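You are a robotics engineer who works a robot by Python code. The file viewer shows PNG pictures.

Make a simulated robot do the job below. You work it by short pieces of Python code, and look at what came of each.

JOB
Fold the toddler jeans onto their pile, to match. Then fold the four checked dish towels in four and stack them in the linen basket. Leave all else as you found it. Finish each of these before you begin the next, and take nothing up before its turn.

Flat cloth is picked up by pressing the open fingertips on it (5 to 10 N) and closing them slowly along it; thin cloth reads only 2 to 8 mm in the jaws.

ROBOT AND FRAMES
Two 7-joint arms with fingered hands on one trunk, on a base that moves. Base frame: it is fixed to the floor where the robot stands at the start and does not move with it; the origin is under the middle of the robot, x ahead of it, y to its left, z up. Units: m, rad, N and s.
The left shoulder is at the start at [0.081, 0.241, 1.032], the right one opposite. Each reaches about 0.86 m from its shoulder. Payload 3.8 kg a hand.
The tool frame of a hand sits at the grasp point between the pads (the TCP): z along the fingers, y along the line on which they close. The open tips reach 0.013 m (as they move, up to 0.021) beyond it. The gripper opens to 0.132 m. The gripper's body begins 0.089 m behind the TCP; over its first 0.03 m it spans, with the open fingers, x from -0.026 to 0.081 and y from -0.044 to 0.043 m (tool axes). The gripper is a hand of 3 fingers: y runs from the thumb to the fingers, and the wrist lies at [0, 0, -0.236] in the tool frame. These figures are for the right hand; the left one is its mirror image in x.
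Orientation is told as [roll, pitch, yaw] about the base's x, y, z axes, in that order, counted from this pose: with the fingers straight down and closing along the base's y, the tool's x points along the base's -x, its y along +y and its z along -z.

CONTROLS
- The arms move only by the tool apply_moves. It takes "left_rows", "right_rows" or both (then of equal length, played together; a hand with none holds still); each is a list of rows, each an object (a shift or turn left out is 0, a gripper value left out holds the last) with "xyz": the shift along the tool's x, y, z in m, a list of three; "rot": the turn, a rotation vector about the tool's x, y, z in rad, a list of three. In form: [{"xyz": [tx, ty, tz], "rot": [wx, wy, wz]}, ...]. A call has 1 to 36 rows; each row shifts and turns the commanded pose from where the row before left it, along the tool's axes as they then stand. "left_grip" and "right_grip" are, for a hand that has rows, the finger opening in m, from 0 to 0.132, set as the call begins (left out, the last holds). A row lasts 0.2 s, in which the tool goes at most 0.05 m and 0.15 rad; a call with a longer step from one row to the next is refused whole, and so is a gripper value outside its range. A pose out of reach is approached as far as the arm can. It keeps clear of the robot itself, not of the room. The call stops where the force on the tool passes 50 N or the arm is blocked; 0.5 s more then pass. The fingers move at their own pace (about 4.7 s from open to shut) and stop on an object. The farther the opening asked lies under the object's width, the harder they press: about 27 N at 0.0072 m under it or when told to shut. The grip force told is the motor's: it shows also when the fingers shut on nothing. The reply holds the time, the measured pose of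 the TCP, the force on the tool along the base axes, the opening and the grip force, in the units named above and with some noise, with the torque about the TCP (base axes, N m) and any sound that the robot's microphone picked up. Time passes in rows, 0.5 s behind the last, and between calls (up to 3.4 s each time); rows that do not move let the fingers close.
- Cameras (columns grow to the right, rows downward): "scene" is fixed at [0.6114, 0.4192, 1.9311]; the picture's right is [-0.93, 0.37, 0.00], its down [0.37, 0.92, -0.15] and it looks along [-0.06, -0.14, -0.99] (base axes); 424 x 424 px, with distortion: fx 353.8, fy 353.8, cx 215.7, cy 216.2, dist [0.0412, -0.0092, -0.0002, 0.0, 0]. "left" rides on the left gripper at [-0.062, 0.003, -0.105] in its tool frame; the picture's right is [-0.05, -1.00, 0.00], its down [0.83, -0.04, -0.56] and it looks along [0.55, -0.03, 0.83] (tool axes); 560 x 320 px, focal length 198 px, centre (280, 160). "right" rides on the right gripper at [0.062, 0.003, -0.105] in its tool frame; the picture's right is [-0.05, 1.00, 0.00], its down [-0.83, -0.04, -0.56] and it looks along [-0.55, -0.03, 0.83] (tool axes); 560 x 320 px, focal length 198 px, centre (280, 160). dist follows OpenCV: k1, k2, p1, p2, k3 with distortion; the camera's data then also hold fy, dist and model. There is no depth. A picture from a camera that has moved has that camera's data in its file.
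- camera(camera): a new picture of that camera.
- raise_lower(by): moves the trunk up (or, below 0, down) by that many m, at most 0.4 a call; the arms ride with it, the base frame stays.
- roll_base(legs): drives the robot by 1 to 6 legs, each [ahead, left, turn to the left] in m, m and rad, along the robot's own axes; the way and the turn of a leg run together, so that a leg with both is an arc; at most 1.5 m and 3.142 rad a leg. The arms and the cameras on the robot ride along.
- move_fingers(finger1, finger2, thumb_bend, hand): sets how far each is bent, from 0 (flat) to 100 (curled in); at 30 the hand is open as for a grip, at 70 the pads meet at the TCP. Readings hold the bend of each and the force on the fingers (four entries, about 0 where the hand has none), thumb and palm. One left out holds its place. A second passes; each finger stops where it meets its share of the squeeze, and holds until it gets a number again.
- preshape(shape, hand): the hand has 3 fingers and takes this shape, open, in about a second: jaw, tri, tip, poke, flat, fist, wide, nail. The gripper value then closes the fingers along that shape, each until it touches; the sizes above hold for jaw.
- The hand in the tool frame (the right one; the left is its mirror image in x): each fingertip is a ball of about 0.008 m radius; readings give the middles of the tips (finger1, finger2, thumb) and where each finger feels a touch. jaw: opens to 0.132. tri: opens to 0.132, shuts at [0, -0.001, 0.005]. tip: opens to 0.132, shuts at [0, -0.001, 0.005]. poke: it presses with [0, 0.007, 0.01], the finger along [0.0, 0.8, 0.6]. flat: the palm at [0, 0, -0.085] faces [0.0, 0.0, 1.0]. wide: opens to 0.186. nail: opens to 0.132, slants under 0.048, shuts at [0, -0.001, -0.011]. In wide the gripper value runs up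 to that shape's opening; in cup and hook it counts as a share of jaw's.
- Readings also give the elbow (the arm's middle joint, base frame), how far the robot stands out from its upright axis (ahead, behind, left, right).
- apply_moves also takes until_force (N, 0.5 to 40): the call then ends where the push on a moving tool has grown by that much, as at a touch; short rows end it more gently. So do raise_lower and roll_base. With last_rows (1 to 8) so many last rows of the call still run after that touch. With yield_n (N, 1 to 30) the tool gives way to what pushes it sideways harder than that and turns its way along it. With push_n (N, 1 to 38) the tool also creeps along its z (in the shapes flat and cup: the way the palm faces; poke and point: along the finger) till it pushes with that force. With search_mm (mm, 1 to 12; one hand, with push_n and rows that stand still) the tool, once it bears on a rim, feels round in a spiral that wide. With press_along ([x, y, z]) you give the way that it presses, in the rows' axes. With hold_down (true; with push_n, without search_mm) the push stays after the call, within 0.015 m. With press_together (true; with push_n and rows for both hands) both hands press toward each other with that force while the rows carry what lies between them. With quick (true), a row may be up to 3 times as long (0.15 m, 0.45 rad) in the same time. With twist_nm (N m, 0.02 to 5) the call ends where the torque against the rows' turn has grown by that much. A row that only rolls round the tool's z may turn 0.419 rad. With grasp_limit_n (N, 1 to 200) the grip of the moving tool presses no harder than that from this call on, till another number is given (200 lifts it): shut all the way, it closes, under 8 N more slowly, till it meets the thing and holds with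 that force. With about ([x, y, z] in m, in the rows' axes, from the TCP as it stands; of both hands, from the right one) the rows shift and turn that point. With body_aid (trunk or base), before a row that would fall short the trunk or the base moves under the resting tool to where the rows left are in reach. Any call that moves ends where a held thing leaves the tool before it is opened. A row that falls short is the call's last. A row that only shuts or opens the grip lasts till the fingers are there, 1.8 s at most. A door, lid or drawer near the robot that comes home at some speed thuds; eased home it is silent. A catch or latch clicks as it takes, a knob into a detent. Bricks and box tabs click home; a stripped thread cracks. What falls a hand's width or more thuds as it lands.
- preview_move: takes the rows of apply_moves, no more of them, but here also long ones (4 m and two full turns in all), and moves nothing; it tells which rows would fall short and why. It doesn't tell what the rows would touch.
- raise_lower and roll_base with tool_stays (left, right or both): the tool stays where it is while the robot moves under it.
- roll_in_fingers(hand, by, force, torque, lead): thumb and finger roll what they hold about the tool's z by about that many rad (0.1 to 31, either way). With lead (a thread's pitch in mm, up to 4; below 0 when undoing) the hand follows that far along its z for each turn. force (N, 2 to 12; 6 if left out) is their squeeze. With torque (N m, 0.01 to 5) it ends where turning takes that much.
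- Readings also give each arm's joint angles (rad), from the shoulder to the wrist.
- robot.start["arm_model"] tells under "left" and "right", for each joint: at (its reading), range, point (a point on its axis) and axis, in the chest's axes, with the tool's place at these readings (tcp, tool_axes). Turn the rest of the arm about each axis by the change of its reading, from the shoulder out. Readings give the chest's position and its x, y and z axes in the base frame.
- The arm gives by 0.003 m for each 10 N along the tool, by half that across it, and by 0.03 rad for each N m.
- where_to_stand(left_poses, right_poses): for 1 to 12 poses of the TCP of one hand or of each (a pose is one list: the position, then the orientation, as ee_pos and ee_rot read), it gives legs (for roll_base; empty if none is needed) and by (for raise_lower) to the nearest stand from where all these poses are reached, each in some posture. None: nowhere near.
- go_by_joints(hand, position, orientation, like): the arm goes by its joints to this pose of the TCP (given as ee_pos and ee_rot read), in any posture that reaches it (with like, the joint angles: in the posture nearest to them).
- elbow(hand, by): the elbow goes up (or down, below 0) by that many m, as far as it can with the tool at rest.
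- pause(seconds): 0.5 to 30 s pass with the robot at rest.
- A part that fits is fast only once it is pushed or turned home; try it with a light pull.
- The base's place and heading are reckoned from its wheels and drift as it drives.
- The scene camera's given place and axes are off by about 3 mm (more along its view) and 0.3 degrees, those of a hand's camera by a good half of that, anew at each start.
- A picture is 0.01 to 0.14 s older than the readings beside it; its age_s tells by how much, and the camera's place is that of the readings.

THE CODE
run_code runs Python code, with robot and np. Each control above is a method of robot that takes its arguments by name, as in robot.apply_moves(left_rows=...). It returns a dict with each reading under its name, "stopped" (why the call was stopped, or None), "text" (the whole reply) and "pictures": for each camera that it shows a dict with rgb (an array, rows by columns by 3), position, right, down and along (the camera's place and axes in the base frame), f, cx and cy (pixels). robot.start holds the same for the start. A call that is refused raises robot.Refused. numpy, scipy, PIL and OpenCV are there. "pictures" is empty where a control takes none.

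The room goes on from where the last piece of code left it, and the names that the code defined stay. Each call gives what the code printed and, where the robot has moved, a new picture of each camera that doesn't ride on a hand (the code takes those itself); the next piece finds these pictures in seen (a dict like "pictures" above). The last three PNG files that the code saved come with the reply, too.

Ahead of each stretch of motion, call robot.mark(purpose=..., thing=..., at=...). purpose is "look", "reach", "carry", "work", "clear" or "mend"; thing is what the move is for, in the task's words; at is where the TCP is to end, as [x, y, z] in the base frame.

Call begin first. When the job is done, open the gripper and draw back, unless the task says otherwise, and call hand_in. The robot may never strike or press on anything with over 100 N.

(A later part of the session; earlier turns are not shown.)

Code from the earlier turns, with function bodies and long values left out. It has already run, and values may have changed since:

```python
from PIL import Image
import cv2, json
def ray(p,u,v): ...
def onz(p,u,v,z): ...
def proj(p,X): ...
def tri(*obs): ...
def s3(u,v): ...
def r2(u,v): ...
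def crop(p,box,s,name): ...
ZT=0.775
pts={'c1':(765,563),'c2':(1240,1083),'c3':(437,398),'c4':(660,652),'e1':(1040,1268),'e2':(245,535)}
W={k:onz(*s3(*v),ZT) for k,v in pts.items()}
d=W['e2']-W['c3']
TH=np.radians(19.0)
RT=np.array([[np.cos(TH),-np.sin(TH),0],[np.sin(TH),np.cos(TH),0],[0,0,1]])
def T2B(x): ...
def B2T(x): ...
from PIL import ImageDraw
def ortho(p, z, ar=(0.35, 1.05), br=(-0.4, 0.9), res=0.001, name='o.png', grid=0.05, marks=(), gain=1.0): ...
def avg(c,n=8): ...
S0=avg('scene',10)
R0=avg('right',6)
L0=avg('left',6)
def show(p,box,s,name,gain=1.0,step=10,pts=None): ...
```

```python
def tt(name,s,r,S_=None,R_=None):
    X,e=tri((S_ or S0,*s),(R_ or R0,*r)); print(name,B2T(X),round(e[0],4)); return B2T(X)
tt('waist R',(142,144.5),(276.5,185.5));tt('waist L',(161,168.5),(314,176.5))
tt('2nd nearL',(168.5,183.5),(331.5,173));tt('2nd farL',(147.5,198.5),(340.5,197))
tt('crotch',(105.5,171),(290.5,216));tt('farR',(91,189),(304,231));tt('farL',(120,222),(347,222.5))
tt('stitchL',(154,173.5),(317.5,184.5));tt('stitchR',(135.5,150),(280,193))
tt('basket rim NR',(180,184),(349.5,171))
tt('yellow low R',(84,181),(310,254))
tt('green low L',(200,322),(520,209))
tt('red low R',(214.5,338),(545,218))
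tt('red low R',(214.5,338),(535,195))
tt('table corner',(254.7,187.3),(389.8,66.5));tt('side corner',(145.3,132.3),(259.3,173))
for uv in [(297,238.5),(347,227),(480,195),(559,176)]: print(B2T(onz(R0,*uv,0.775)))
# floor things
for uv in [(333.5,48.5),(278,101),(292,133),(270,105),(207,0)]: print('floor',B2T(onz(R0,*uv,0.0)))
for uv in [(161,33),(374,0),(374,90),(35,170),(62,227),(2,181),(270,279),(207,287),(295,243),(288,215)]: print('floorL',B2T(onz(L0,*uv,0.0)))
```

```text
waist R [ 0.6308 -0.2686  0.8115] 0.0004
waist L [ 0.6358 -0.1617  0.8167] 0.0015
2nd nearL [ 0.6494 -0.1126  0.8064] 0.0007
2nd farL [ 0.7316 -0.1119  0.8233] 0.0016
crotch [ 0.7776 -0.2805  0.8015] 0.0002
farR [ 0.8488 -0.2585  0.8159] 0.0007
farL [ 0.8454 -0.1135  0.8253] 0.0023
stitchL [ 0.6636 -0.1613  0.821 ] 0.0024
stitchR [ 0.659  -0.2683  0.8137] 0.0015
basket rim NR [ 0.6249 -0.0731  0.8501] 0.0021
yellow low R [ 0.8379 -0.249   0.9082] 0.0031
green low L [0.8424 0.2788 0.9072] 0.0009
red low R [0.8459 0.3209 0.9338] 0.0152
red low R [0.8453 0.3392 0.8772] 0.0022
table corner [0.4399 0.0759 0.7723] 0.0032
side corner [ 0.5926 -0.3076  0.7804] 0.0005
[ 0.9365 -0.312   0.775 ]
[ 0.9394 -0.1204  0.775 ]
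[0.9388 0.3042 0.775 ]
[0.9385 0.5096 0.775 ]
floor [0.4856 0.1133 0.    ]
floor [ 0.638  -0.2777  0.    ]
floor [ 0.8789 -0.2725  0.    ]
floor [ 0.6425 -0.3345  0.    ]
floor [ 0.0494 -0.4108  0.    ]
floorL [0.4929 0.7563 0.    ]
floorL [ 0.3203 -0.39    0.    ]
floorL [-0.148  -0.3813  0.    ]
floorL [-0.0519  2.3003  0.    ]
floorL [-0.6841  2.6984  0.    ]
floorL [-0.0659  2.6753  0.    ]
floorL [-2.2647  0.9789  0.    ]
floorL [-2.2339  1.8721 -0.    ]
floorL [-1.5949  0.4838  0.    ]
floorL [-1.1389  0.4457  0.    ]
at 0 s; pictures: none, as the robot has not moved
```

```python
import time
from scipy.spatial.transform import Rotation as Rot, Slerp
R00=np.diag([-1.,1.,-1.])
def rpy2R(r): return Rot.from_euler('xyz',r).as_matrix()@R00
def R2rpy(R): return Rot.from_matrix(R@R00.T).as_euler('xyz')
def toolR(yaw,tilt=0,tdir=0):
    # orientation in base frame from table-frame yaw (deg); tilt (deg): fingers lean toward table direction tdir (deg, 0=+a, 90=+b)
    t=np.radians(tdir); ax=np.array([np.sin(t),-np.cos(t),0])
    return RT@Rot.from_rotvec(ax*np.radians(tilt)).as_matrix()@Rot.from_euler('z',yaw,degrees=True).as_matrix()@R00
def pose(T,yaw,tilt=0,tdir=0): return list(T2B(T))+list(R2rpy(toolR(yaw,tilt,tdir)))
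AM=robot.start['arm_model']
def fk(h,q):
    m=AM[h];R=np.eye(3);t=np.zeros(3);pts=[]
    for i in range(7):
        p=np.array(m['point'][i]);a=np.array(m['axis'][i]);a=a/np.linalg.norm(a)
        pts.append(R@p+t)
        Ri=Rot.from_rotvec(a*(q[i]-m['at'][i])).as_matrix()
        t=R@(p-Ri@p)+t;R=R@Ri
    return R@np.array(m['tcp'])+t,R@np.array(m['tool_axes']).T,np.array(pts)
st=robot.start
C=np.array(st['chest axes']).T;c0=np.array(st['chest position'])
for h in ['left','right']:
    p,R,pts=fk(h,st[h+'_joint angles']);print(C@p+c0,R2rpy(C@R));print(pts@C.T+c0, np.linalg.norm(np.diff(pts,axis=0),axis=1))
for yl,yr in [(-90,-90),(90,90),(180,0),(0,0)]:
    r=robot.where_to_stand(left_poses=[pose((0.715,0.75,0.785),yl),pose((0.6,0.75,0.92),yl),pose((0.50,0.75,0.80),yl)],right_poses=[pose((0.765,0.3,0.785),yr),pose((0.6,0.3,0.95),yr),pose((0.455,0.3,0.80),yr)])
    print(yl,yr,r)
```

```text
[0.212  0.2152 1.2069] [-0.0013 -0.0048  0.0046]
[[0.0651 0.1739 1.034 ]
 [0.0812 0.241  1.032 ]
 [0.0746 0.3045 1.1047]
 [0.0728 0.4336 1.2922]
 [0.1178 0.3737 1.3579]
 [0.2109 0.2155 1.4432]
 [0.2112 0.2154 1.3882]] [0.069  0.0968 0.2276 0.0997 0.2024 0.055 ]
[ 0.3729 -0.0216  1.1345] [-0.0033 -0.0014 -0.0023]
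[[ 0.0651 -0.1739  1.034 ]
 [ 0.0899 -0.2312  1.0634]
 [ 0.1573 -0.2605  1.1261]
 [ 0.3194 -0.3009  1.2808]
 [ 0.3507 -0.2161  1.3229]
 [ 0.3727 -0.0208  1.3709]
 [ 0.3727 -0.0209  1.3159]] [0.069  0.0966 0.2277 0.0997 0.2023 0.055 ]
-90 -90 {'stopped': None, 'text': 'legs: [[0.075, 0.375, 0.0], [0.0, 0.0, 0.262]]\nby: -0.1', 'legs': [[0.075, 0.375, 0.0], [0.0, 0.0, 0.262]], 'by': -0.1, 'pictures': {}}
90 90 {'stopped': None, 'text': 'legs: [[0.075, 0.375, 0.0], [0.0, 0.0, 0.262]]\nby: -0.1', 'legs': [[0.075, 0.375, 0.0], [0.0, 0.0, 0.262]], 'by': -0.1, 'pictures': {}}
180 0 {'stopped': None, 'text': 'legs: [[0.075, 0.375, 0.0], [0.0, 0.0, 0.262]]\nby: -0.1', 'legs': [[0.075, 0.375, 0.0], [0.0, 0.0, 0.262]], 'by': -0.1, 'pictures': {}}
0 0 {'stopped': None, 'text': 'legs: [[0.075, 0.375, 0.0], [0.0, 0.0, 0.262]]\nby: -0.1', 'legs': [[0.075, 0.375, 0.0], [0.0, 0.0, 0.262]], 'by': -0.1, 'pictures': {}}
at 0 s; pictures: scene
```

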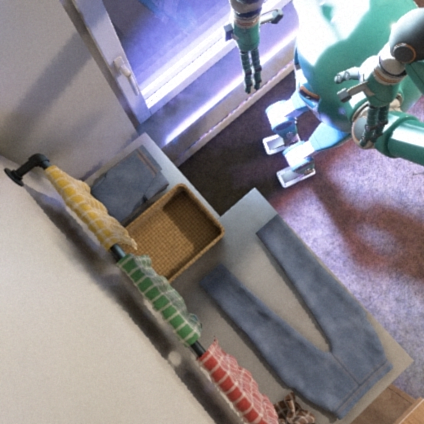

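```python
from scipy.interpolate import CubicSpline, PchipInterpolator
ST=dict(robot.start)
OFF={'left':np.zeros(3),'right':np.zeros(3)}   # true(T) = told(T)+OFF
def upd(r,quiet=False):
    global ST
    for k,v in r.items():
        if k!='pictures': ST[k]=v
    if not quiet: rep(r)
    return r
def cur(h): return B2T(ST[h+'_ee_pos'])+OFF[h], rpy2R(ST[h+'_ee_rot'])
def rep(r=None):
    r=r or ST
    print('t',ST.get('time_s'),'stopped:',r.get('stopped'),'base',ST.get('robot x, y, heading'))
    for h in ['left','right']:
        p,R=cur(h);Rt=RT.T@R
        print(' ',h,p,'z',Rt[:,2].round(2),'y',Rt[:,1].round(2),'F',B2T(ST[h+'_contact_force']).round(1),'gap',ST[h+'_finger_gap'],'gf',ST[h+'_finger_force'],'q',np.round(ST[h+'_joint angles'],2),'elb',B2T(ST[h+'_elbow']).round(2))
    for ln in r.get('text','').split('\n'):
        if ln and (ln.split(':')[0] not in ST): print('  >>',ln)
        elif 'sound' in ln or 'heard' in ln: print('  >>',ln)
def dense(h,wps,start=None,N=200):
    # wps: list of (T position, R base or None); returns per-segment dense samples with parameter u in [0,len(wps)]
    p0,R0_=start or cur(h)
    Ps=[np.array(p0,float)];Rs=[R0_]
    for p,R in wps:
        Ps.append(np.array(p,float) if p is not None else Ps[-1]);Rs.append(R if R is not None else Rs[-1])
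    return np.array(Ps),Rot.from_matrix(np.array(Rs))
def plan(paths,v=0.04,w=0.13,ease=True,smooth=True,starts=None,minrows=1):
    # paths: {hand:[(p,R),...]} same number of waypoints
    D={h:dense(h,wp,(starts or {}).get(h)) for h,wp in paths.items()}
    n=len(next(iter(paths.values())))
    cost=np.zeros(n)
    for h,(Ps,Rs) in D.items():
        c=np.maximum(np.linalg.norm(np.diff(Ps,axis=0),axis=1)/v,(Rs[:-1].inv()*Rs[1:]).magnitude()/w)
        cost=np.maximum(cost,c)
    cost=np.maximum(cost,1e-3);s=np.r_[0,np.cumsum(cost)]
    N=max(int(np.ceil(s[-1]+(1.5 if ease else 0))),minrows)
    while True:
        t=np.linspace(0,1,N+1)
        if ease and N>=4:
            vel=np.ones(N);vel[0]=vel[-1]=0.4
            if N>=6: vel[1]=vel[-2]=0.8
            t=np.r_[0,np.cumsum(vel)]/vel.sum()
        u=np.clip(t*s[-1],0,s[-1]);out={};ok=True
        for h,(Ps,Rs) in D.items():
            if smooth and n>1: X=PchipInterpolator(s,Ps)(u)
            else: X=np.stack([np.interp(u,s,Ps[:,k]) for k in range(3)],-1)
            Q=Slerp(s,Rs)(u).as_matrix();rows=[]
            for i in range(N):
                d=Q[i].T@T2B(X[i+1]-X[i]);r=Rot.from_matrix(Q[i].T@Q[i+1]).as_rotvec()
                if np.linalg.norm(d)>0.0495 or np.linalg.norm(r)>0.148: ok=False
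                rows.append({'xyz':[float(x) for x in d],'rot':[float(x) for x in r]})
            out[h+'_rows']=rows
        if ok: return out
        N+=1
def preview(paths,**kw):
    rows=plan(paths,**kw);r=robot.preview_move(**rows);print(len(next(iter(rows.values()))),'rows:',r['text']);return r
def go(paths,grip=None,v=0.04,w=0.13,ease=True,smooth=True,minrows=1,hold=0,quiet=False,**kw):
    rows=plan(paths,v,w,ease,smooth,minrows=minrows)
    for k in rows: rows[k]=rows[k]+[{'xyz':[0,0,0],'rot':[0,0,0]}]*hold
    g={h+'_grip':x for h,x in (grip or {}).items()}
    n=len(next(iter(rows.values())))
    for i in range(0,n,36):
        r=robot.apply_moves(**{k:x[i:i+36] for k,x in rows.items()},**g,**kw)
        upd(r,quiet or i+36<n)
        if r['stopped']: 
            if i+36<n or quiet: rep(r)
            break
    return r
def mark(purpose,thing,T): robot.mark(purpose=purpose,thing=thing,at=[float(x) for x in T2B(T)])
def baseT():
    x,y,th=ST['robot x, y, heading'];p=B2T([x,y,0]);return p[0],p[1],th-TH
def leg_to(a,b,hd):
    a0,b0,h0=baseT();d=np.array([a-a0,b-b0]);c,s=np.cos(h0),np.sin(h0)
    d=np.array([c*d[0]+s*d[1],-s*d[0]+c*d[1]]);th=np.radians(hd)-h0
    if abs(th)>1e-4:
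        V=np.array([[np.sin(th),-(1-np.cos(th))],[1-np.cos(th),np.sin(th)]])/th;d=np.linalg.solve(V,d)
    return [float(d[0]),float(d[1]),float(th)]
lg=leg_to(0.13,0.25,0);print(lg)
mark('reach','toddler jeans',(0.50,0.23,1.13))
t0=time.time()
r=upd(robot.roll_base(legs=[lg]));print(time.time()-t0,baseT());print(r['text']);print(r['pictures'].keys())
```

```text
[0.09034399431924713, 0.26787336294857467, 0.33261255787892263]
t 3.1 stopped: None base [0.0448, 0.2801, 0.328]
  left [0.344  0.4622 1.2074] z [ 0.01 -0.   -1.  ] y [ 0.  1. -0.] F [ 0.1 -0.  -0.1] gap 0.132 gf 0.1 q [ 0.82  2.5   0.74  1.8  -0.29  2.   -0.53] elb [0.21 0.68 1.29]
  right [0.5038 0.2247 1.1349] z [-0. -0. -1.] y [ 0.01  1.   -0.  ] F [-0.1 -0.2  0. ] gap 0.132 gf 0.1 q [ 2.79  0.89 -1.36  1.63  2.32 -1.81 -0.11] elb [ 0.45 -0.05  1.28]
1.9585132598876953 (np.float64(0.133550872250299), np.float64(0.250254299705688), np.float64(-0.0036125578789226176))
time_s: 3.1
left_ee_pos: [0.1748, 0.549, 1.2074]
left_ee_rot: [-0.002, -0.007, 0.33]
left_contact_force: [0.1, 0.0, -0.1]
left_ft_torque: [0.0, 0.03, 0.01]
left_finger_gap: 0.132
left_finger_force: 0.1
left_shape: jaw
left_bend: [30.0, 30.0, 30.0]
left_finger forces: [0.0, 0.0, 0.0, 0.0, 0.0, 0.1]
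left_fingertips: [[-0.0114, 0.0736, 0.005], [0.0118, 0.0747, 0.0056], [0.0, -0.0757, 0.0042]]
left_joint angles: [0.822, 2.496, 0.745, 1.801, -0.29, 2.002, -0.527]
left_elbow: [-0.0271, 0.712, 1.2919]
right_ee_pos: [0.4032, 0.3765, 1.1349]
right_ee_rot: [-0.004, 0.0, 0.323]
right_contact_force: [0.0, -0.2, 0.0]
right_ft_torque: [0.04, 0.0, -0.01]
right_finger_gap: 0.132
right_finger_force: 0.1
right_shape: jaw
right_bend: [30.0, 30.0, 30.0]
right_finger forces: [0.0, 0.0, 0.0, 0.0, 0.0, 0.1]
right_fingertips: [[0.0116, 0.0733, 0.0052], [-0.0125, 0.0743, 0.0039], [-0.0009, -0.0746, 0.0038]]
right_joint angles: [2.787, 0.892, -1.363, 1.632, 2.323, -1.813, -0.11]
right_elbow: [0.442, 0.095, 1.281]
trunk travel left (down, up): [-0.345, 0.137]
robot x, y, heading: [0.0448, 0.2801, 0.328]
stands out: [0.42, 0.28, 0.51, 0.36]
chest position: [0.0881, 0.2929, 1.0438]
chest axes: [[0.8248, 0.2785, -0.4921], [-0.3198, 0.9475, 0.0002], [0.4664, 0.1572, 0.8705]]
dict_keys([])
at 3 s; pictures: scene
```

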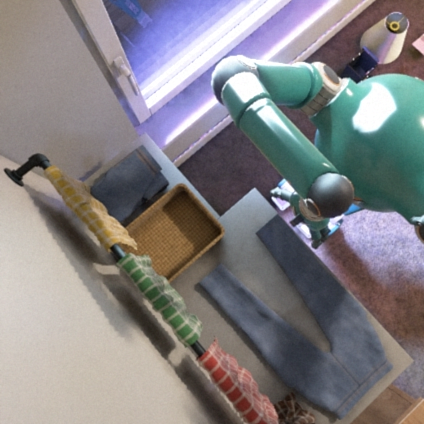

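```python
def cam(c,n=3):
    p=avg(c,n)
    if c in OFF: p['position']=np.array(p['position'])+T2B(OFF[c])
    return p
R1=cam('right');L1=cam('left')
show(R1,(0,0,560,320),2,'a.png',1.1,step=20)
for yaw in (-90,90):
  for ry in ([-60] if yaw<0 else [30]):
    preview({'left':[((0.56,0.50,0.97),toolR(yaw))],'right':[((0.60,0.03,0.97),toolR(ry))]})
```

```text
14 rows: every row is in reach
left fingertips at the last pose, as now bent (base frame): [[0.441, 0.668, 0.965], [0.433, 0.691, 0.965], [0.296, 0.631, 0.966]]
right fingertips at the last pose, as now bent (base frame): [[0.597, 0.288, 0.965], [0.615, 0.273, 0.965], [0.508, 0.168, 0.966]]
14 rows: every row is in reach
left fingertips at the last pose, as now bent (base frame): [[0.293, 0.642, 0.965], [0.301, 0.62, 0.965], [0.438, 0.68, 0.966]]
right fingertips at the last pose, as now bent (base frame): [[0.494, 0.264, 0.965], [0.51, 0.282, 0.965], [0.614, 0.175, 0.966]]
at 3 s; pictures: scene, a.png
```

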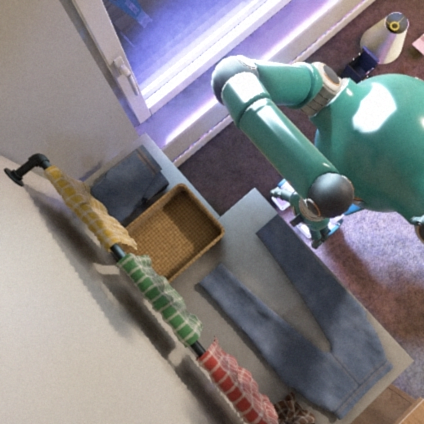

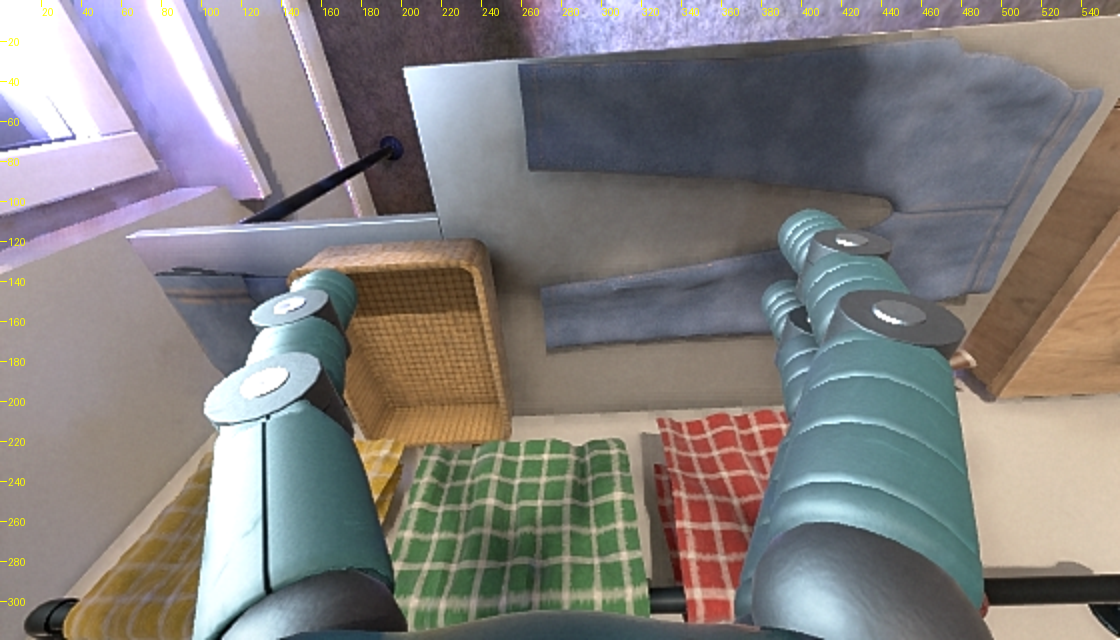

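```python
mark('reach','toddler jeans',(0.60,0.03,0.97))
r=go({'left':[((0.56,0.50,0.97),toolR(-90))],'right':[((0.60,0.03,0.97),toolR(-60))]},grip={'left':0.06,'right':0.132})
R2=cam('right',6);L2=cam('left',6)
show(R2,(0,0,560,320),2,'a.png',1.1,step=20);show(L2,(0,0,560,320),2,'b.png',1.1,step=20)
show(R2,(180,60,420,300),5,'c.png',1.3)
```

```text
t 6.2 stopped: None base [0.0449, 0.2804, 0.328]
  left [0.5606 0.5005 0.9694] z [-0. -0. -1.] y [ 1.  0. -0.] F [-0.1  0.1  0.3] gap 0.0592 gf 0.1 q [-0.01  2.37  0.77  1.93 -0.9   1.41 -2.34] elb [0.34 0.7  1.24]
  right [0.6008 0.0305 0.9694] z [-0. -0. -1.] y [ 0.87  0.5  -0.  ] F [0.1 0.2 0. ] gap 0.132 gf 0.2 q [ 2.54  1.4  -1.7   1.91  2.02 -1.56  0.47] elb [ 0.42 -0.2   1.2 ]
at 6 s; pictures: scene, a.png, b.png, c.png
```

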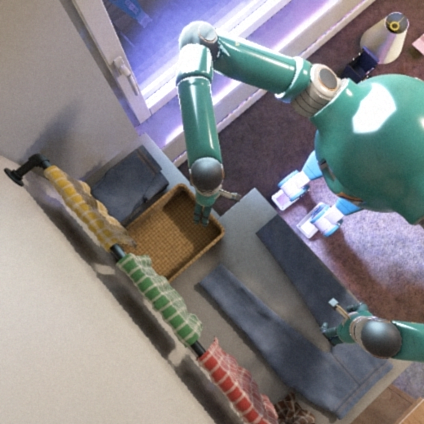

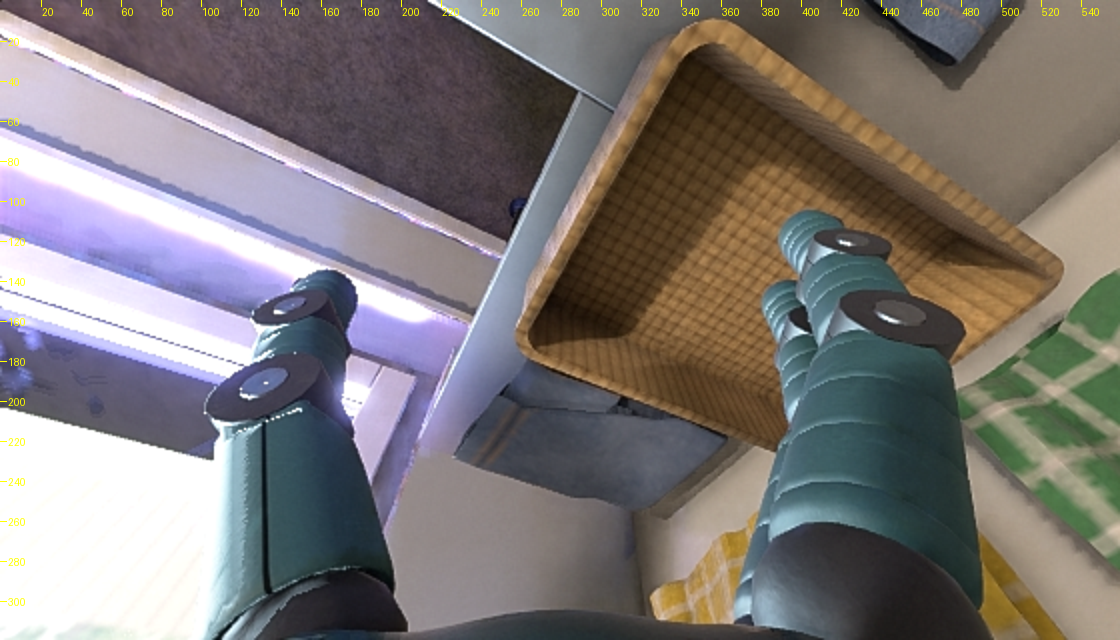

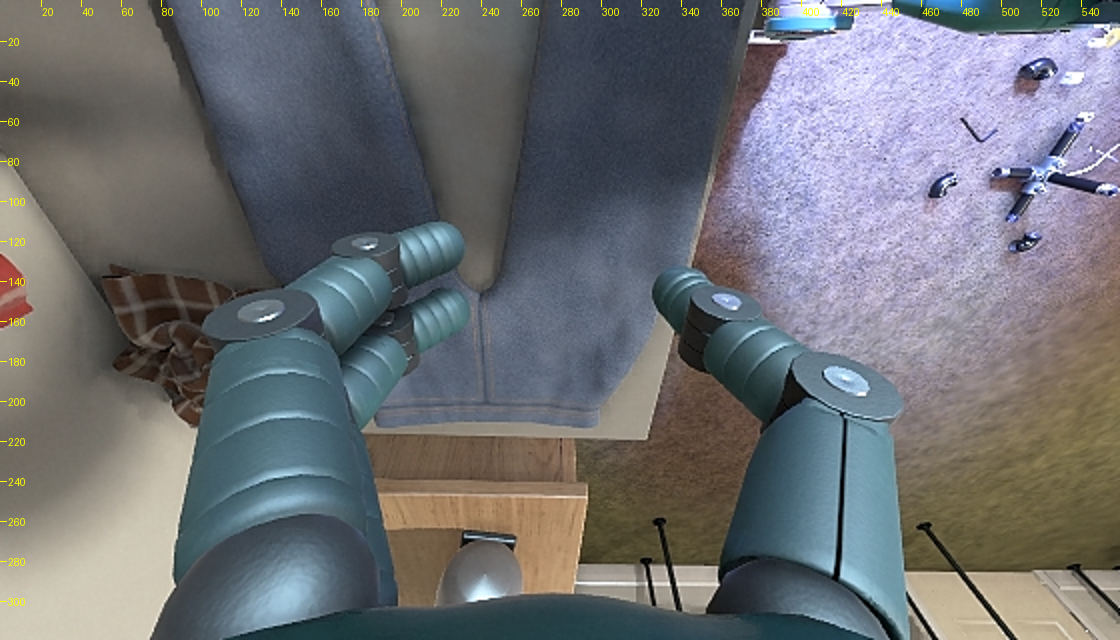

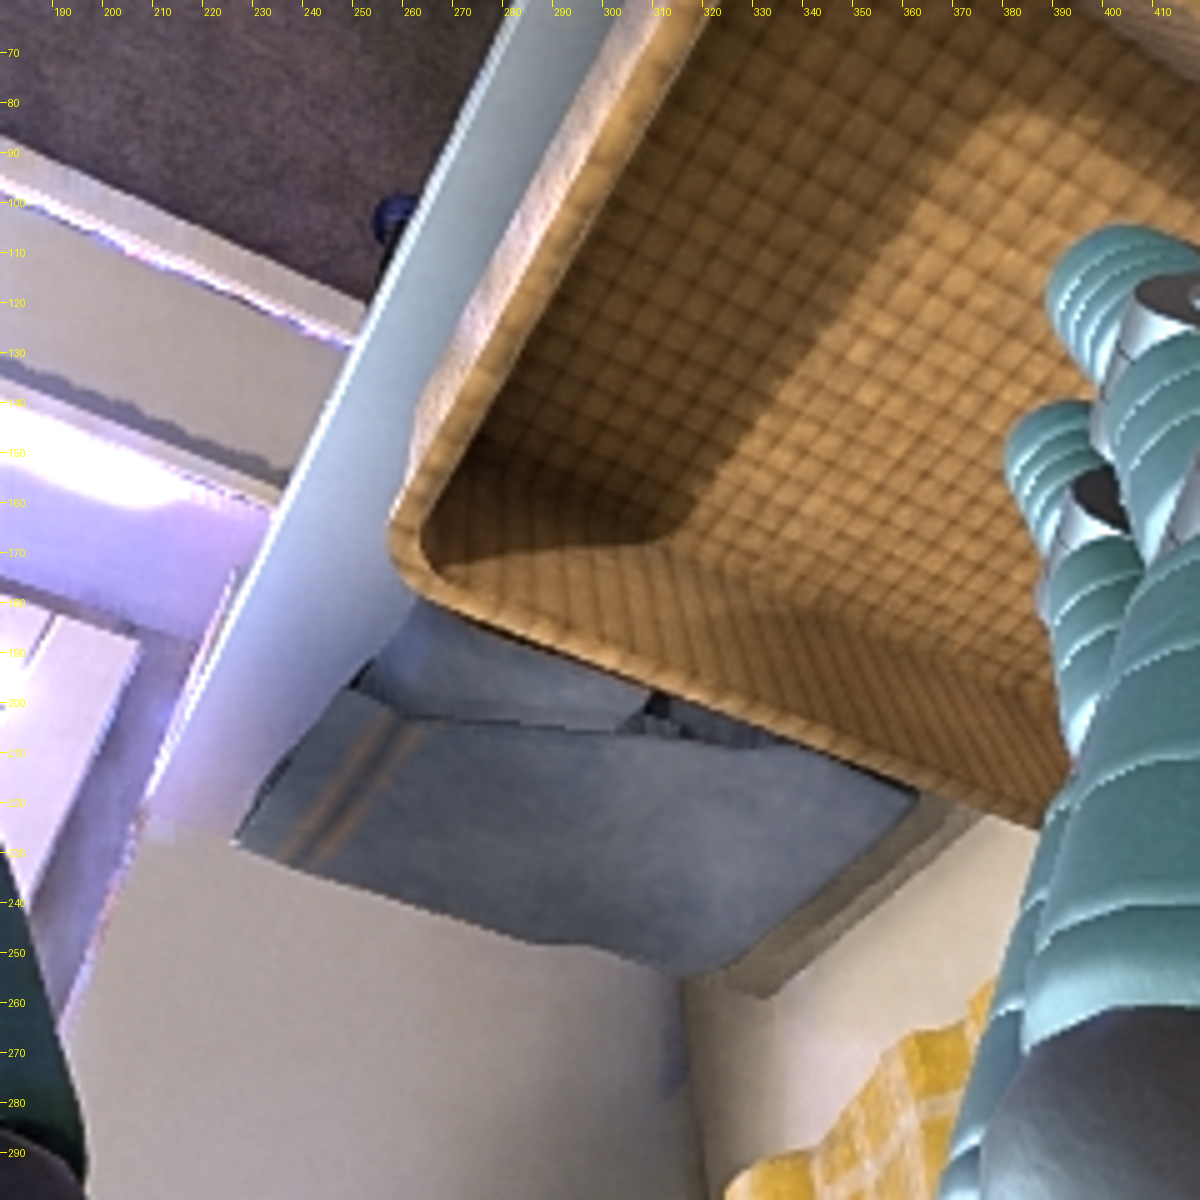

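```python
for uv in [(470,92),(512,122),(490,66),(520,35),(525,88),(498,87),(505,110),(540,62),(555,95),(400,12)]: print('floorL',uv,B2T(onz(L2,*uv,0.02)))
def t3(name,*obs):
    X,e=tri(*obs);print(name,B2T(X),np.round(e,4));return B2T(X)
t3('waist R',(S0,142,144.5),(R0,276.5,185.5),(R2,226,228))
t3('waist L',(S0,161,168.5),(R0,314,176.5),(R2,248.5,197))
t3('farL',(R0,347,222.5),(R2,363,218.5))
t3('farR',(R0,306,231),(R2,320,254))
t3('table far R',(R0,297,238.5),(R2,333,259))
t3('side corner',(S0,145.3,132.3),(R0,259.3,173),(R2,208,224),(R1,63.5,118))
t3('inner corner',(S0,219.7,217),(R2,307,55),(R1,220.5,118.5))
t3('c1',(S0,254.7,187.3),(R1,201.5,33))
t3('c2',(S0,413,360.7),(L2,323,219))
t3('crotch',(S0,331,352),(L2,239.5,145),(R1,445.5,106))
t3('waist near',(S0,392.5,367),(L2,299,212),(R1,551,45.5))
t3('waist far',(S0,340,419),(L2,187.5,212.5),(R1,495,145.5))
t3('hem near out',(S0,277.5,214.5),(R1,259.5,32))
t3('hem near in',(S0,255.7,233),(R1,264.5,85))
t3('hem far in',(S0,221.5,264.5),(R1,270.5,144))
t3('hem far out',(S0,199.5,283),(R1,273,176.5),(R2,474,33))
t3('cab',(S0,421,397.5),(L2,293,245))
t3('basket NL',(S0,223.5,231),(R2,355,12),(R1,240,133))
t3('basket NR',(S0,181,184),(R2,260,171))
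t3('basket FL',(R2,528,134),(R1,254,219))
t3('rail end',(S0,38,158),(R1,28,308))
t3('green top L',(S0,192,341),(R1,325,299))
t3('red top R',(S0,201,355),(R1,342,300))
_=ortho(L2,0.785,ar=(0.4,0.96),br=(0.3,0.9),res=0.0006,name='a.png',gain=1.3)
_=ortho(R2,0.815,ar=(0.55,0.95),br=(-0.35,0.15),res=0.0005,name='b.png',gain=1.4)
_=ortho(R1,0.785,name='c.png',gain=1.2)
```

```text
floorL (470, 92) [-0.4453  0.663   0.02  ]
floorL (512, 122) [-0.7828  0.8133  0.02  ]
floorL (490, 66) [-0.4708  0.5376  0.02  ]
floorL (520, 35) [-0.5251  0.4067  0.02  ]
floorL (525, 88) [-0.7189  0.629   0.02  ]
floorL (498, 87) [-0.5754  0.6312  0.02  ]
floorL (505, 110) [-0.6948  0.7473  0.02  ]
floorL (540, 62) [-0.702   0.5081  0.02  ]
floorL (555, 95) [-0.9043  0.6554  0.02  ]
floorL (400, 12) [0.0504 0.3529 0.02  ]
waist R [ 0.6302 -0.2683  0.8134] [0.0011 0.0006 0.0009]
waist L [ 0.6361 -0.1618  0.8179] [0.001  0.0021 0.0013]
farL [ 0.857  -0.1156  0.8173] [0.0003 0.0003]
farR [ 0.8469 -0.2518  0.8196] [0.0001 0.0001]
table far R [ 0.9366 -0.312   0.7763] [0.0011 0.0011]
side corner [ 0.593  -0.3066  0.7862] [0.0019 0.0034 0.004  0.0002]
inner corner [0.604  0.0815 0.8244] [0.0062 0.009  0.0045]
c1 [0.443  0.0801 0.7971] [0.001 0.001]
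c2 [0.4385 0.8098 0.7599] [0.0035 0.0035]
crotch [0.6183 0.611  0.7812] [0.0105 0.0072 0.0037]
waist near [0.5033 0.7711 0.7777] [0.0039 0.0023 0.002 ]
waist far [0.7267 0.7581 0.8009] [0.0052 0.0072 0.0032]
hem near out [0.4485 0.1928 0.8035] [0.0038 0.0038]
hem near in [0.5421 0.1918 0.8038] [0.0031 0.0031]
hem far in [0.69   0.1932 0.7945] [0.005 0.005]
hem far out [0.7824 0.1894 0.8006] [0.0068 0.0069 0.0069]
cab [0.5034 0.8839 0.7823] [0.0051 0.0051]
basket NL [0.624  0.1276 0.8568] [0.0035 0.0032 0.0037]
basket NR [ 0.6234 -0.0715  0.8576] [0.0006 0.0006]
basket FL [0.8952 0.1263 0.8567] [0.0034 0.0034]
rail end [ 0.8678 -0.2938  1.0806] [0.0024 0.0024]
green top L [0.8626 0.2854 1.0787] [0.001 0.001]
red top R [0.867  0.3194 1.0793] [0.0017 0.0017]
at 6 s; pictures: a.png, b.png, c.png
```

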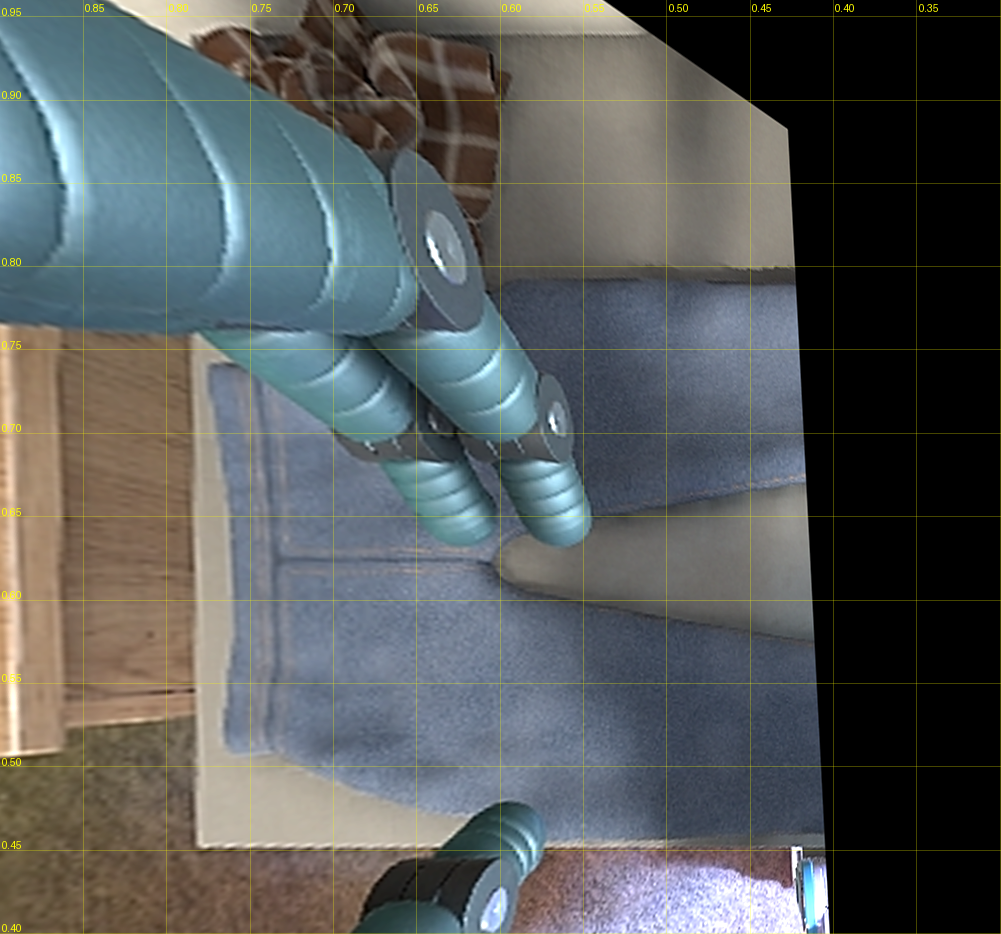

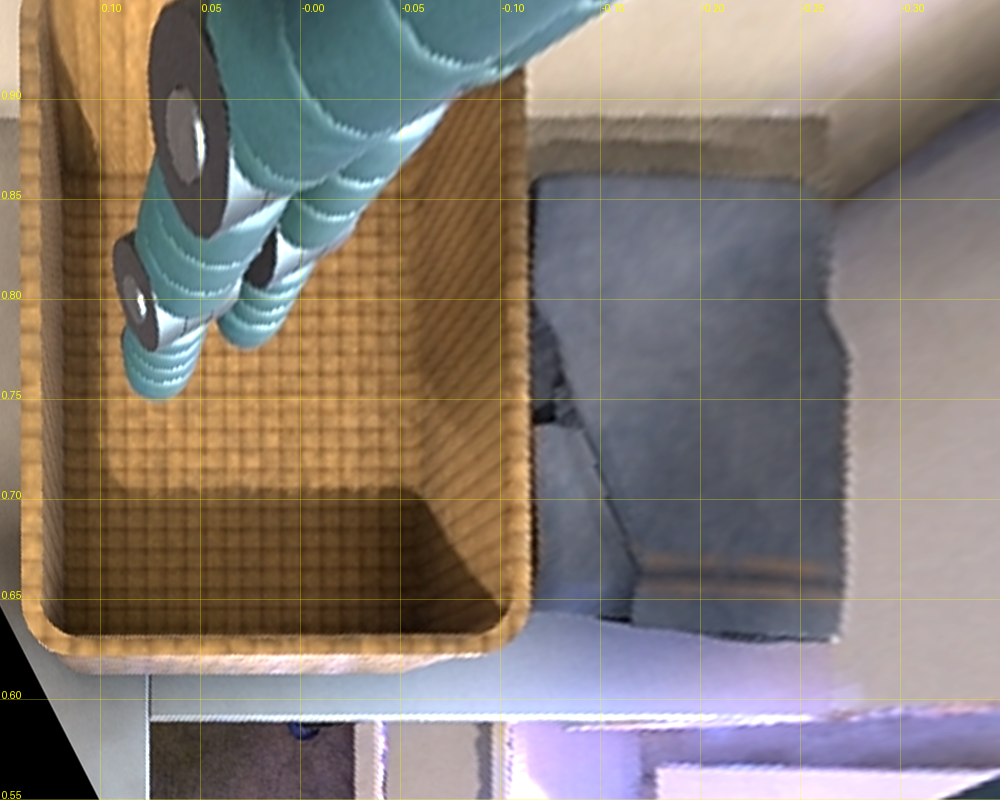

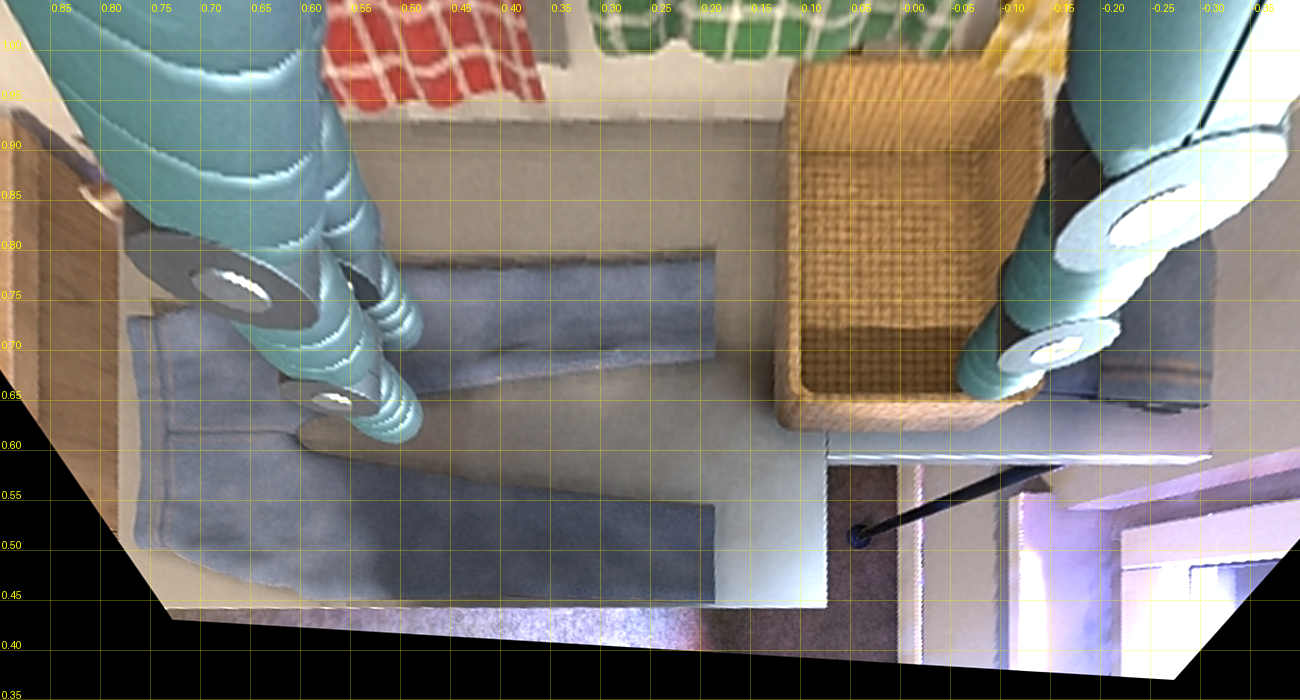

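```python
mark('reach','toddler jeans',(0.745,0.26,0.86))
r=upd(robot.roll_base(legs=[leg_to(0.145,0.49,0)]),True);print(baseT())
pa={'left':[((0.695,0.725,0.86),toolR(-90))],'right':[((0.74,0.26,0.86),toolR(-90))]}
pv=preview(pa)
if 'every row' in pv['text']:
    r=go(pa,grip={'left':0.048,'right':0.048})
    R3=cam('right',4);L3=cam('left',4)
    show(R3,(0,0,560,320),2,'a.png',1.2,step=20);show(L3,(0,0,560,320),2,'b.png',1.2,step=20)
    print(ST['left_fingertips'],ST['right_fingertips'])
```

```text
(np.float64(0.14018481234408112), np.float64(0.48360793871487967), np.float64(0.00038744212107738596))
6 rows: every row is in reach
left fingertips at the last pose, as now bent (base frame): [[0.46, 0.912, 0.855], [0.452, 0.935, 0.855], [0.384, 0.899, 0.856]]
right fingertips at the last pose, as now bent (base frame): [[0.682, 0.522, 0.855], [0.689, 0.499, 0.855], [0.545, 0.462, 0.856]]
t 11.1 stopped: None base [-0.025, 0.503, 0.332]
  left [0.6934 0.7257 0.8599] z [ 0. -0. -1.] y [1. 0. 0.] F [-0.   0.2  0.2] gap 0.0484 gf 0.0 q [-0.97  2.56  1.56  1.47 -1.32  1.46 -2.41] elb [0.45 0.9  1.12]
  right [0.7401 0.2595 0.8599] z [-0.  0. -1.] y [ 1. -0. -0.] F [ 0.1 -0.3  0.3] gap 0.0486 gf 0.1 q [ 2.3   1.12 -1.81  1.43  1.94 -1.36  0.71] elb [0.5  0.09 1.15]
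[[-0.0119, 0.0325, 0.0048], [0.0127, 0.0322, 0.005], [-0.0001, -0.0334, 0.0043]] [[0.0125, 0.03, 0.0058], [-0.0123, 0.0303, 0.0047], [0.0007, -0.0363, 0.0041]]
at 11 s; pictures: scene, a.png, b.png
```

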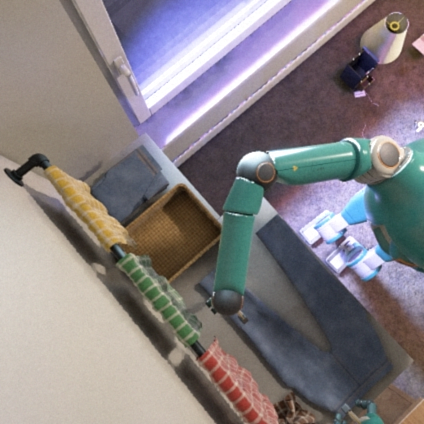

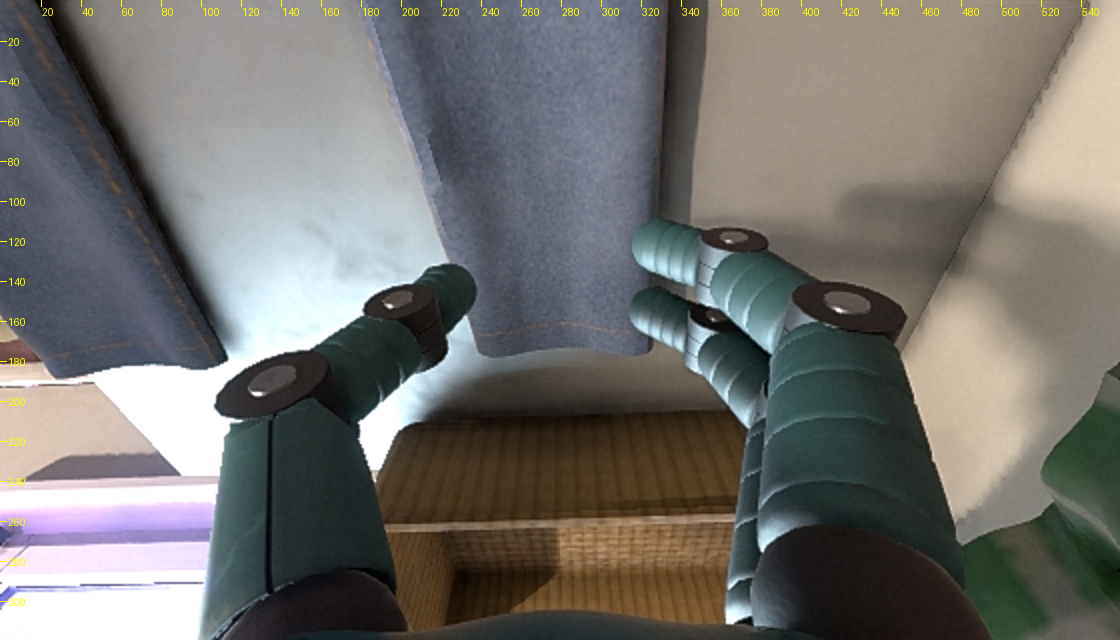

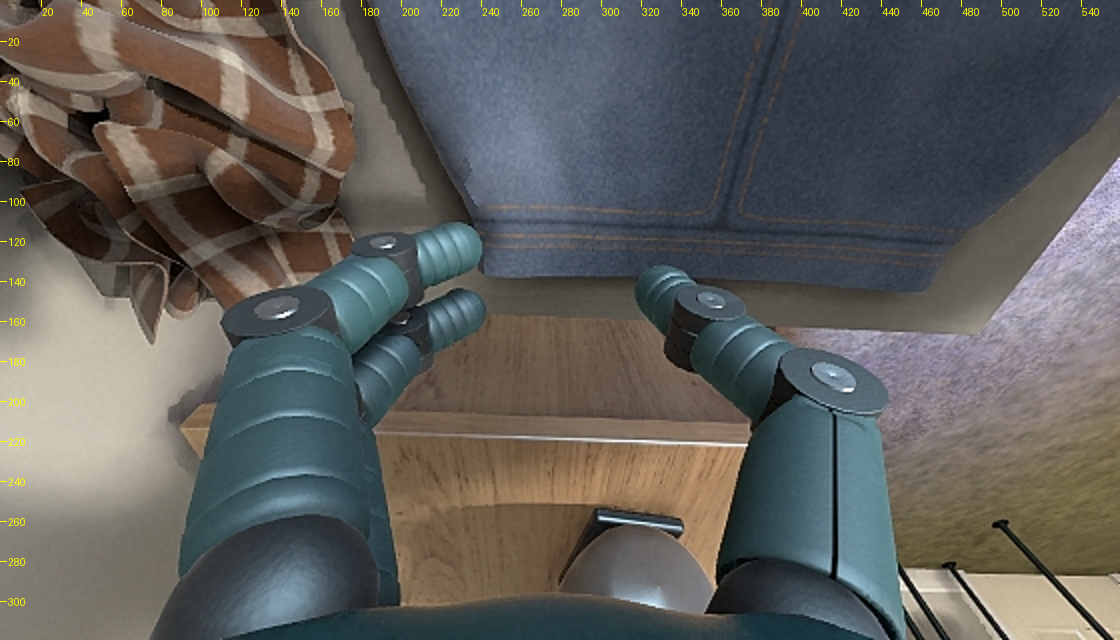

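```python
def tips(h):
    p,R=cur(h);return p+B2T(np.array(ST[h+'_fingertips'])@R.T)
def side(ims,name):
    ims=[Image.open(i) if isinstance(i,str) else i for i in ims]
    W=sum(i.width for i in ims);H=max(i.height for i in ims);I=Image.new('RGB',(W,H));x=0
    for i in ims: I.paste(i,(x,0));x+=i.width
    I.save(name)
import os
os.makedirs('/tmp/w',exist_ok=True)
ortho(L3,0.785,ar=(0.42,0.96),br=(0.55,0.85),res=0.0006,name='/tmp/w/1.png',gain=1.3,marks=tips('left'))
ortho(R3,0.785,ar=(0.42,0.96),br=(0.1,0.4),res=0.0006,name='/tmp/w/2.png',gain=1.3,marks=tips('right'))
side(['/tmp/w/1.png','/tmp/w/2.png'],'a.png')
show(L3,(180,80,380,200),3,'/tmp/w/1.png',1.3,pts=tips('left'));show(R3,(180,80,380,200),3,'/tmp/w/2.png',1.3,pts=tips('right'))
side(['/tmp/w/1.png','/tmp/w/2.png'],'b.png')
for tl in (0,15,25):
    preview({'left':[((0.705,0.725,0.795),None),((0.66,0.725,0.86),None),((0.60,0.725,0.89),None),((0.54,0.725,0.86),toolR(-90,tl*.7)),((0.505,0.725,0.81),toolR(-90,tl))],
         'right':[((0.75,0.26,0.795),None),((0.69,0.26,0.885),None),((0.60,0.26,0.92),None),((0.52,0.26,0.875),toolR(-90,tl*.7)),((0.465,0.26,0.81),toolR(-90,tl))]})
```

```text
13 rows: left hand would fall short: row 1, 2 (row 1: joint 2 at its end (1 is at the shoulder); short by 0.025 m and 0.0 rad; another posture of the arm reaches the last pose; with body_aid the robot looks for a place from which the rows are in reach)
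right hand would fall short: row 12, 13 (row 12: joint 1, 3, 4 at its end (1 is at the shoulder); short by 0.005 m and 0.0 rad; another posture of the arm reaches the last pose; with body_aid the robot looks for a place from which the rows are in reach)
left fingertips at the last pose, as now bent (base frame): [[0.278, 0.848, 0.805], [0.27, 0.871, 0.805], [0.212, 0.838, 0.806]]
right fingertips at the last pose, as now bent (base frame): [[0.38, 0.418, 0.804], [0.388, 0.396, 0.804], [0.321, 0.385, 0.805]]
13 rows: left hand would fall short: row 1, 2, 13 (row 1: joint 2 at its end (1 is at the shoulder); short by 0.025 m and 0.0 rad; another posture of the arm reaches the last pose; with body_aid the robot looks for a place from which the rows are in reach)
right hand would fall short: row 11, 12, 13 (row 11: joint 4 at its end (1 is at the shoulder); short by 0.037 m and 0.035 rad; the last pose is in reach with the trunk moved by 0.1 m; with body_aid the robot looks for a place from which the rows are in reach)
left fingertips at the last pose, as now bent (base frame): [[0.278, 0.848, 0.814], [0.27, 0.871, 0.814], [0.214, 0.839, 0.798]]
right fingertips at the last pose, as now bent (base frame): [[0.38, 0.418, 0.812], [0.388, 0.396, 0.812], [0.324, 0.386, 0.796]]
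13 rows: left hand would fall short: row 1, 2, 11, 12, 13 (row 1: joint 2 at its end (1 is at the shoulder); short by 0.025 m and 0.0 rad; the last pose is in reach with the trunk moved by 0.1 m; with body_aid the robot looks for a place from which the rows are in reach)
right hand would fall short: row 10, 11, 12, 13 (row 10: joint 4 at its end (1 is at the shoulder); short by 0.017 m and 0.052 rad; the last pose is in reach with the trunk moved by -0.25 m; with body_aid the robot looks for a place from which the rows are in reach)
left fingertips at the last pose, as now bent (base frame): [[0.277, 0.848, 0.819], [0.269, 0.871, 0.819], [0.217, 0.84, 0.792]]
right fingertips at the last pose, as now bent (base frame): [[0.379, 0.418, 0.818], [0.387, 0.395, 0.817], [0.326, 0.387, 0.79]]
at 11 s; pictures: scene, 1.png, 2.png, b.png
```

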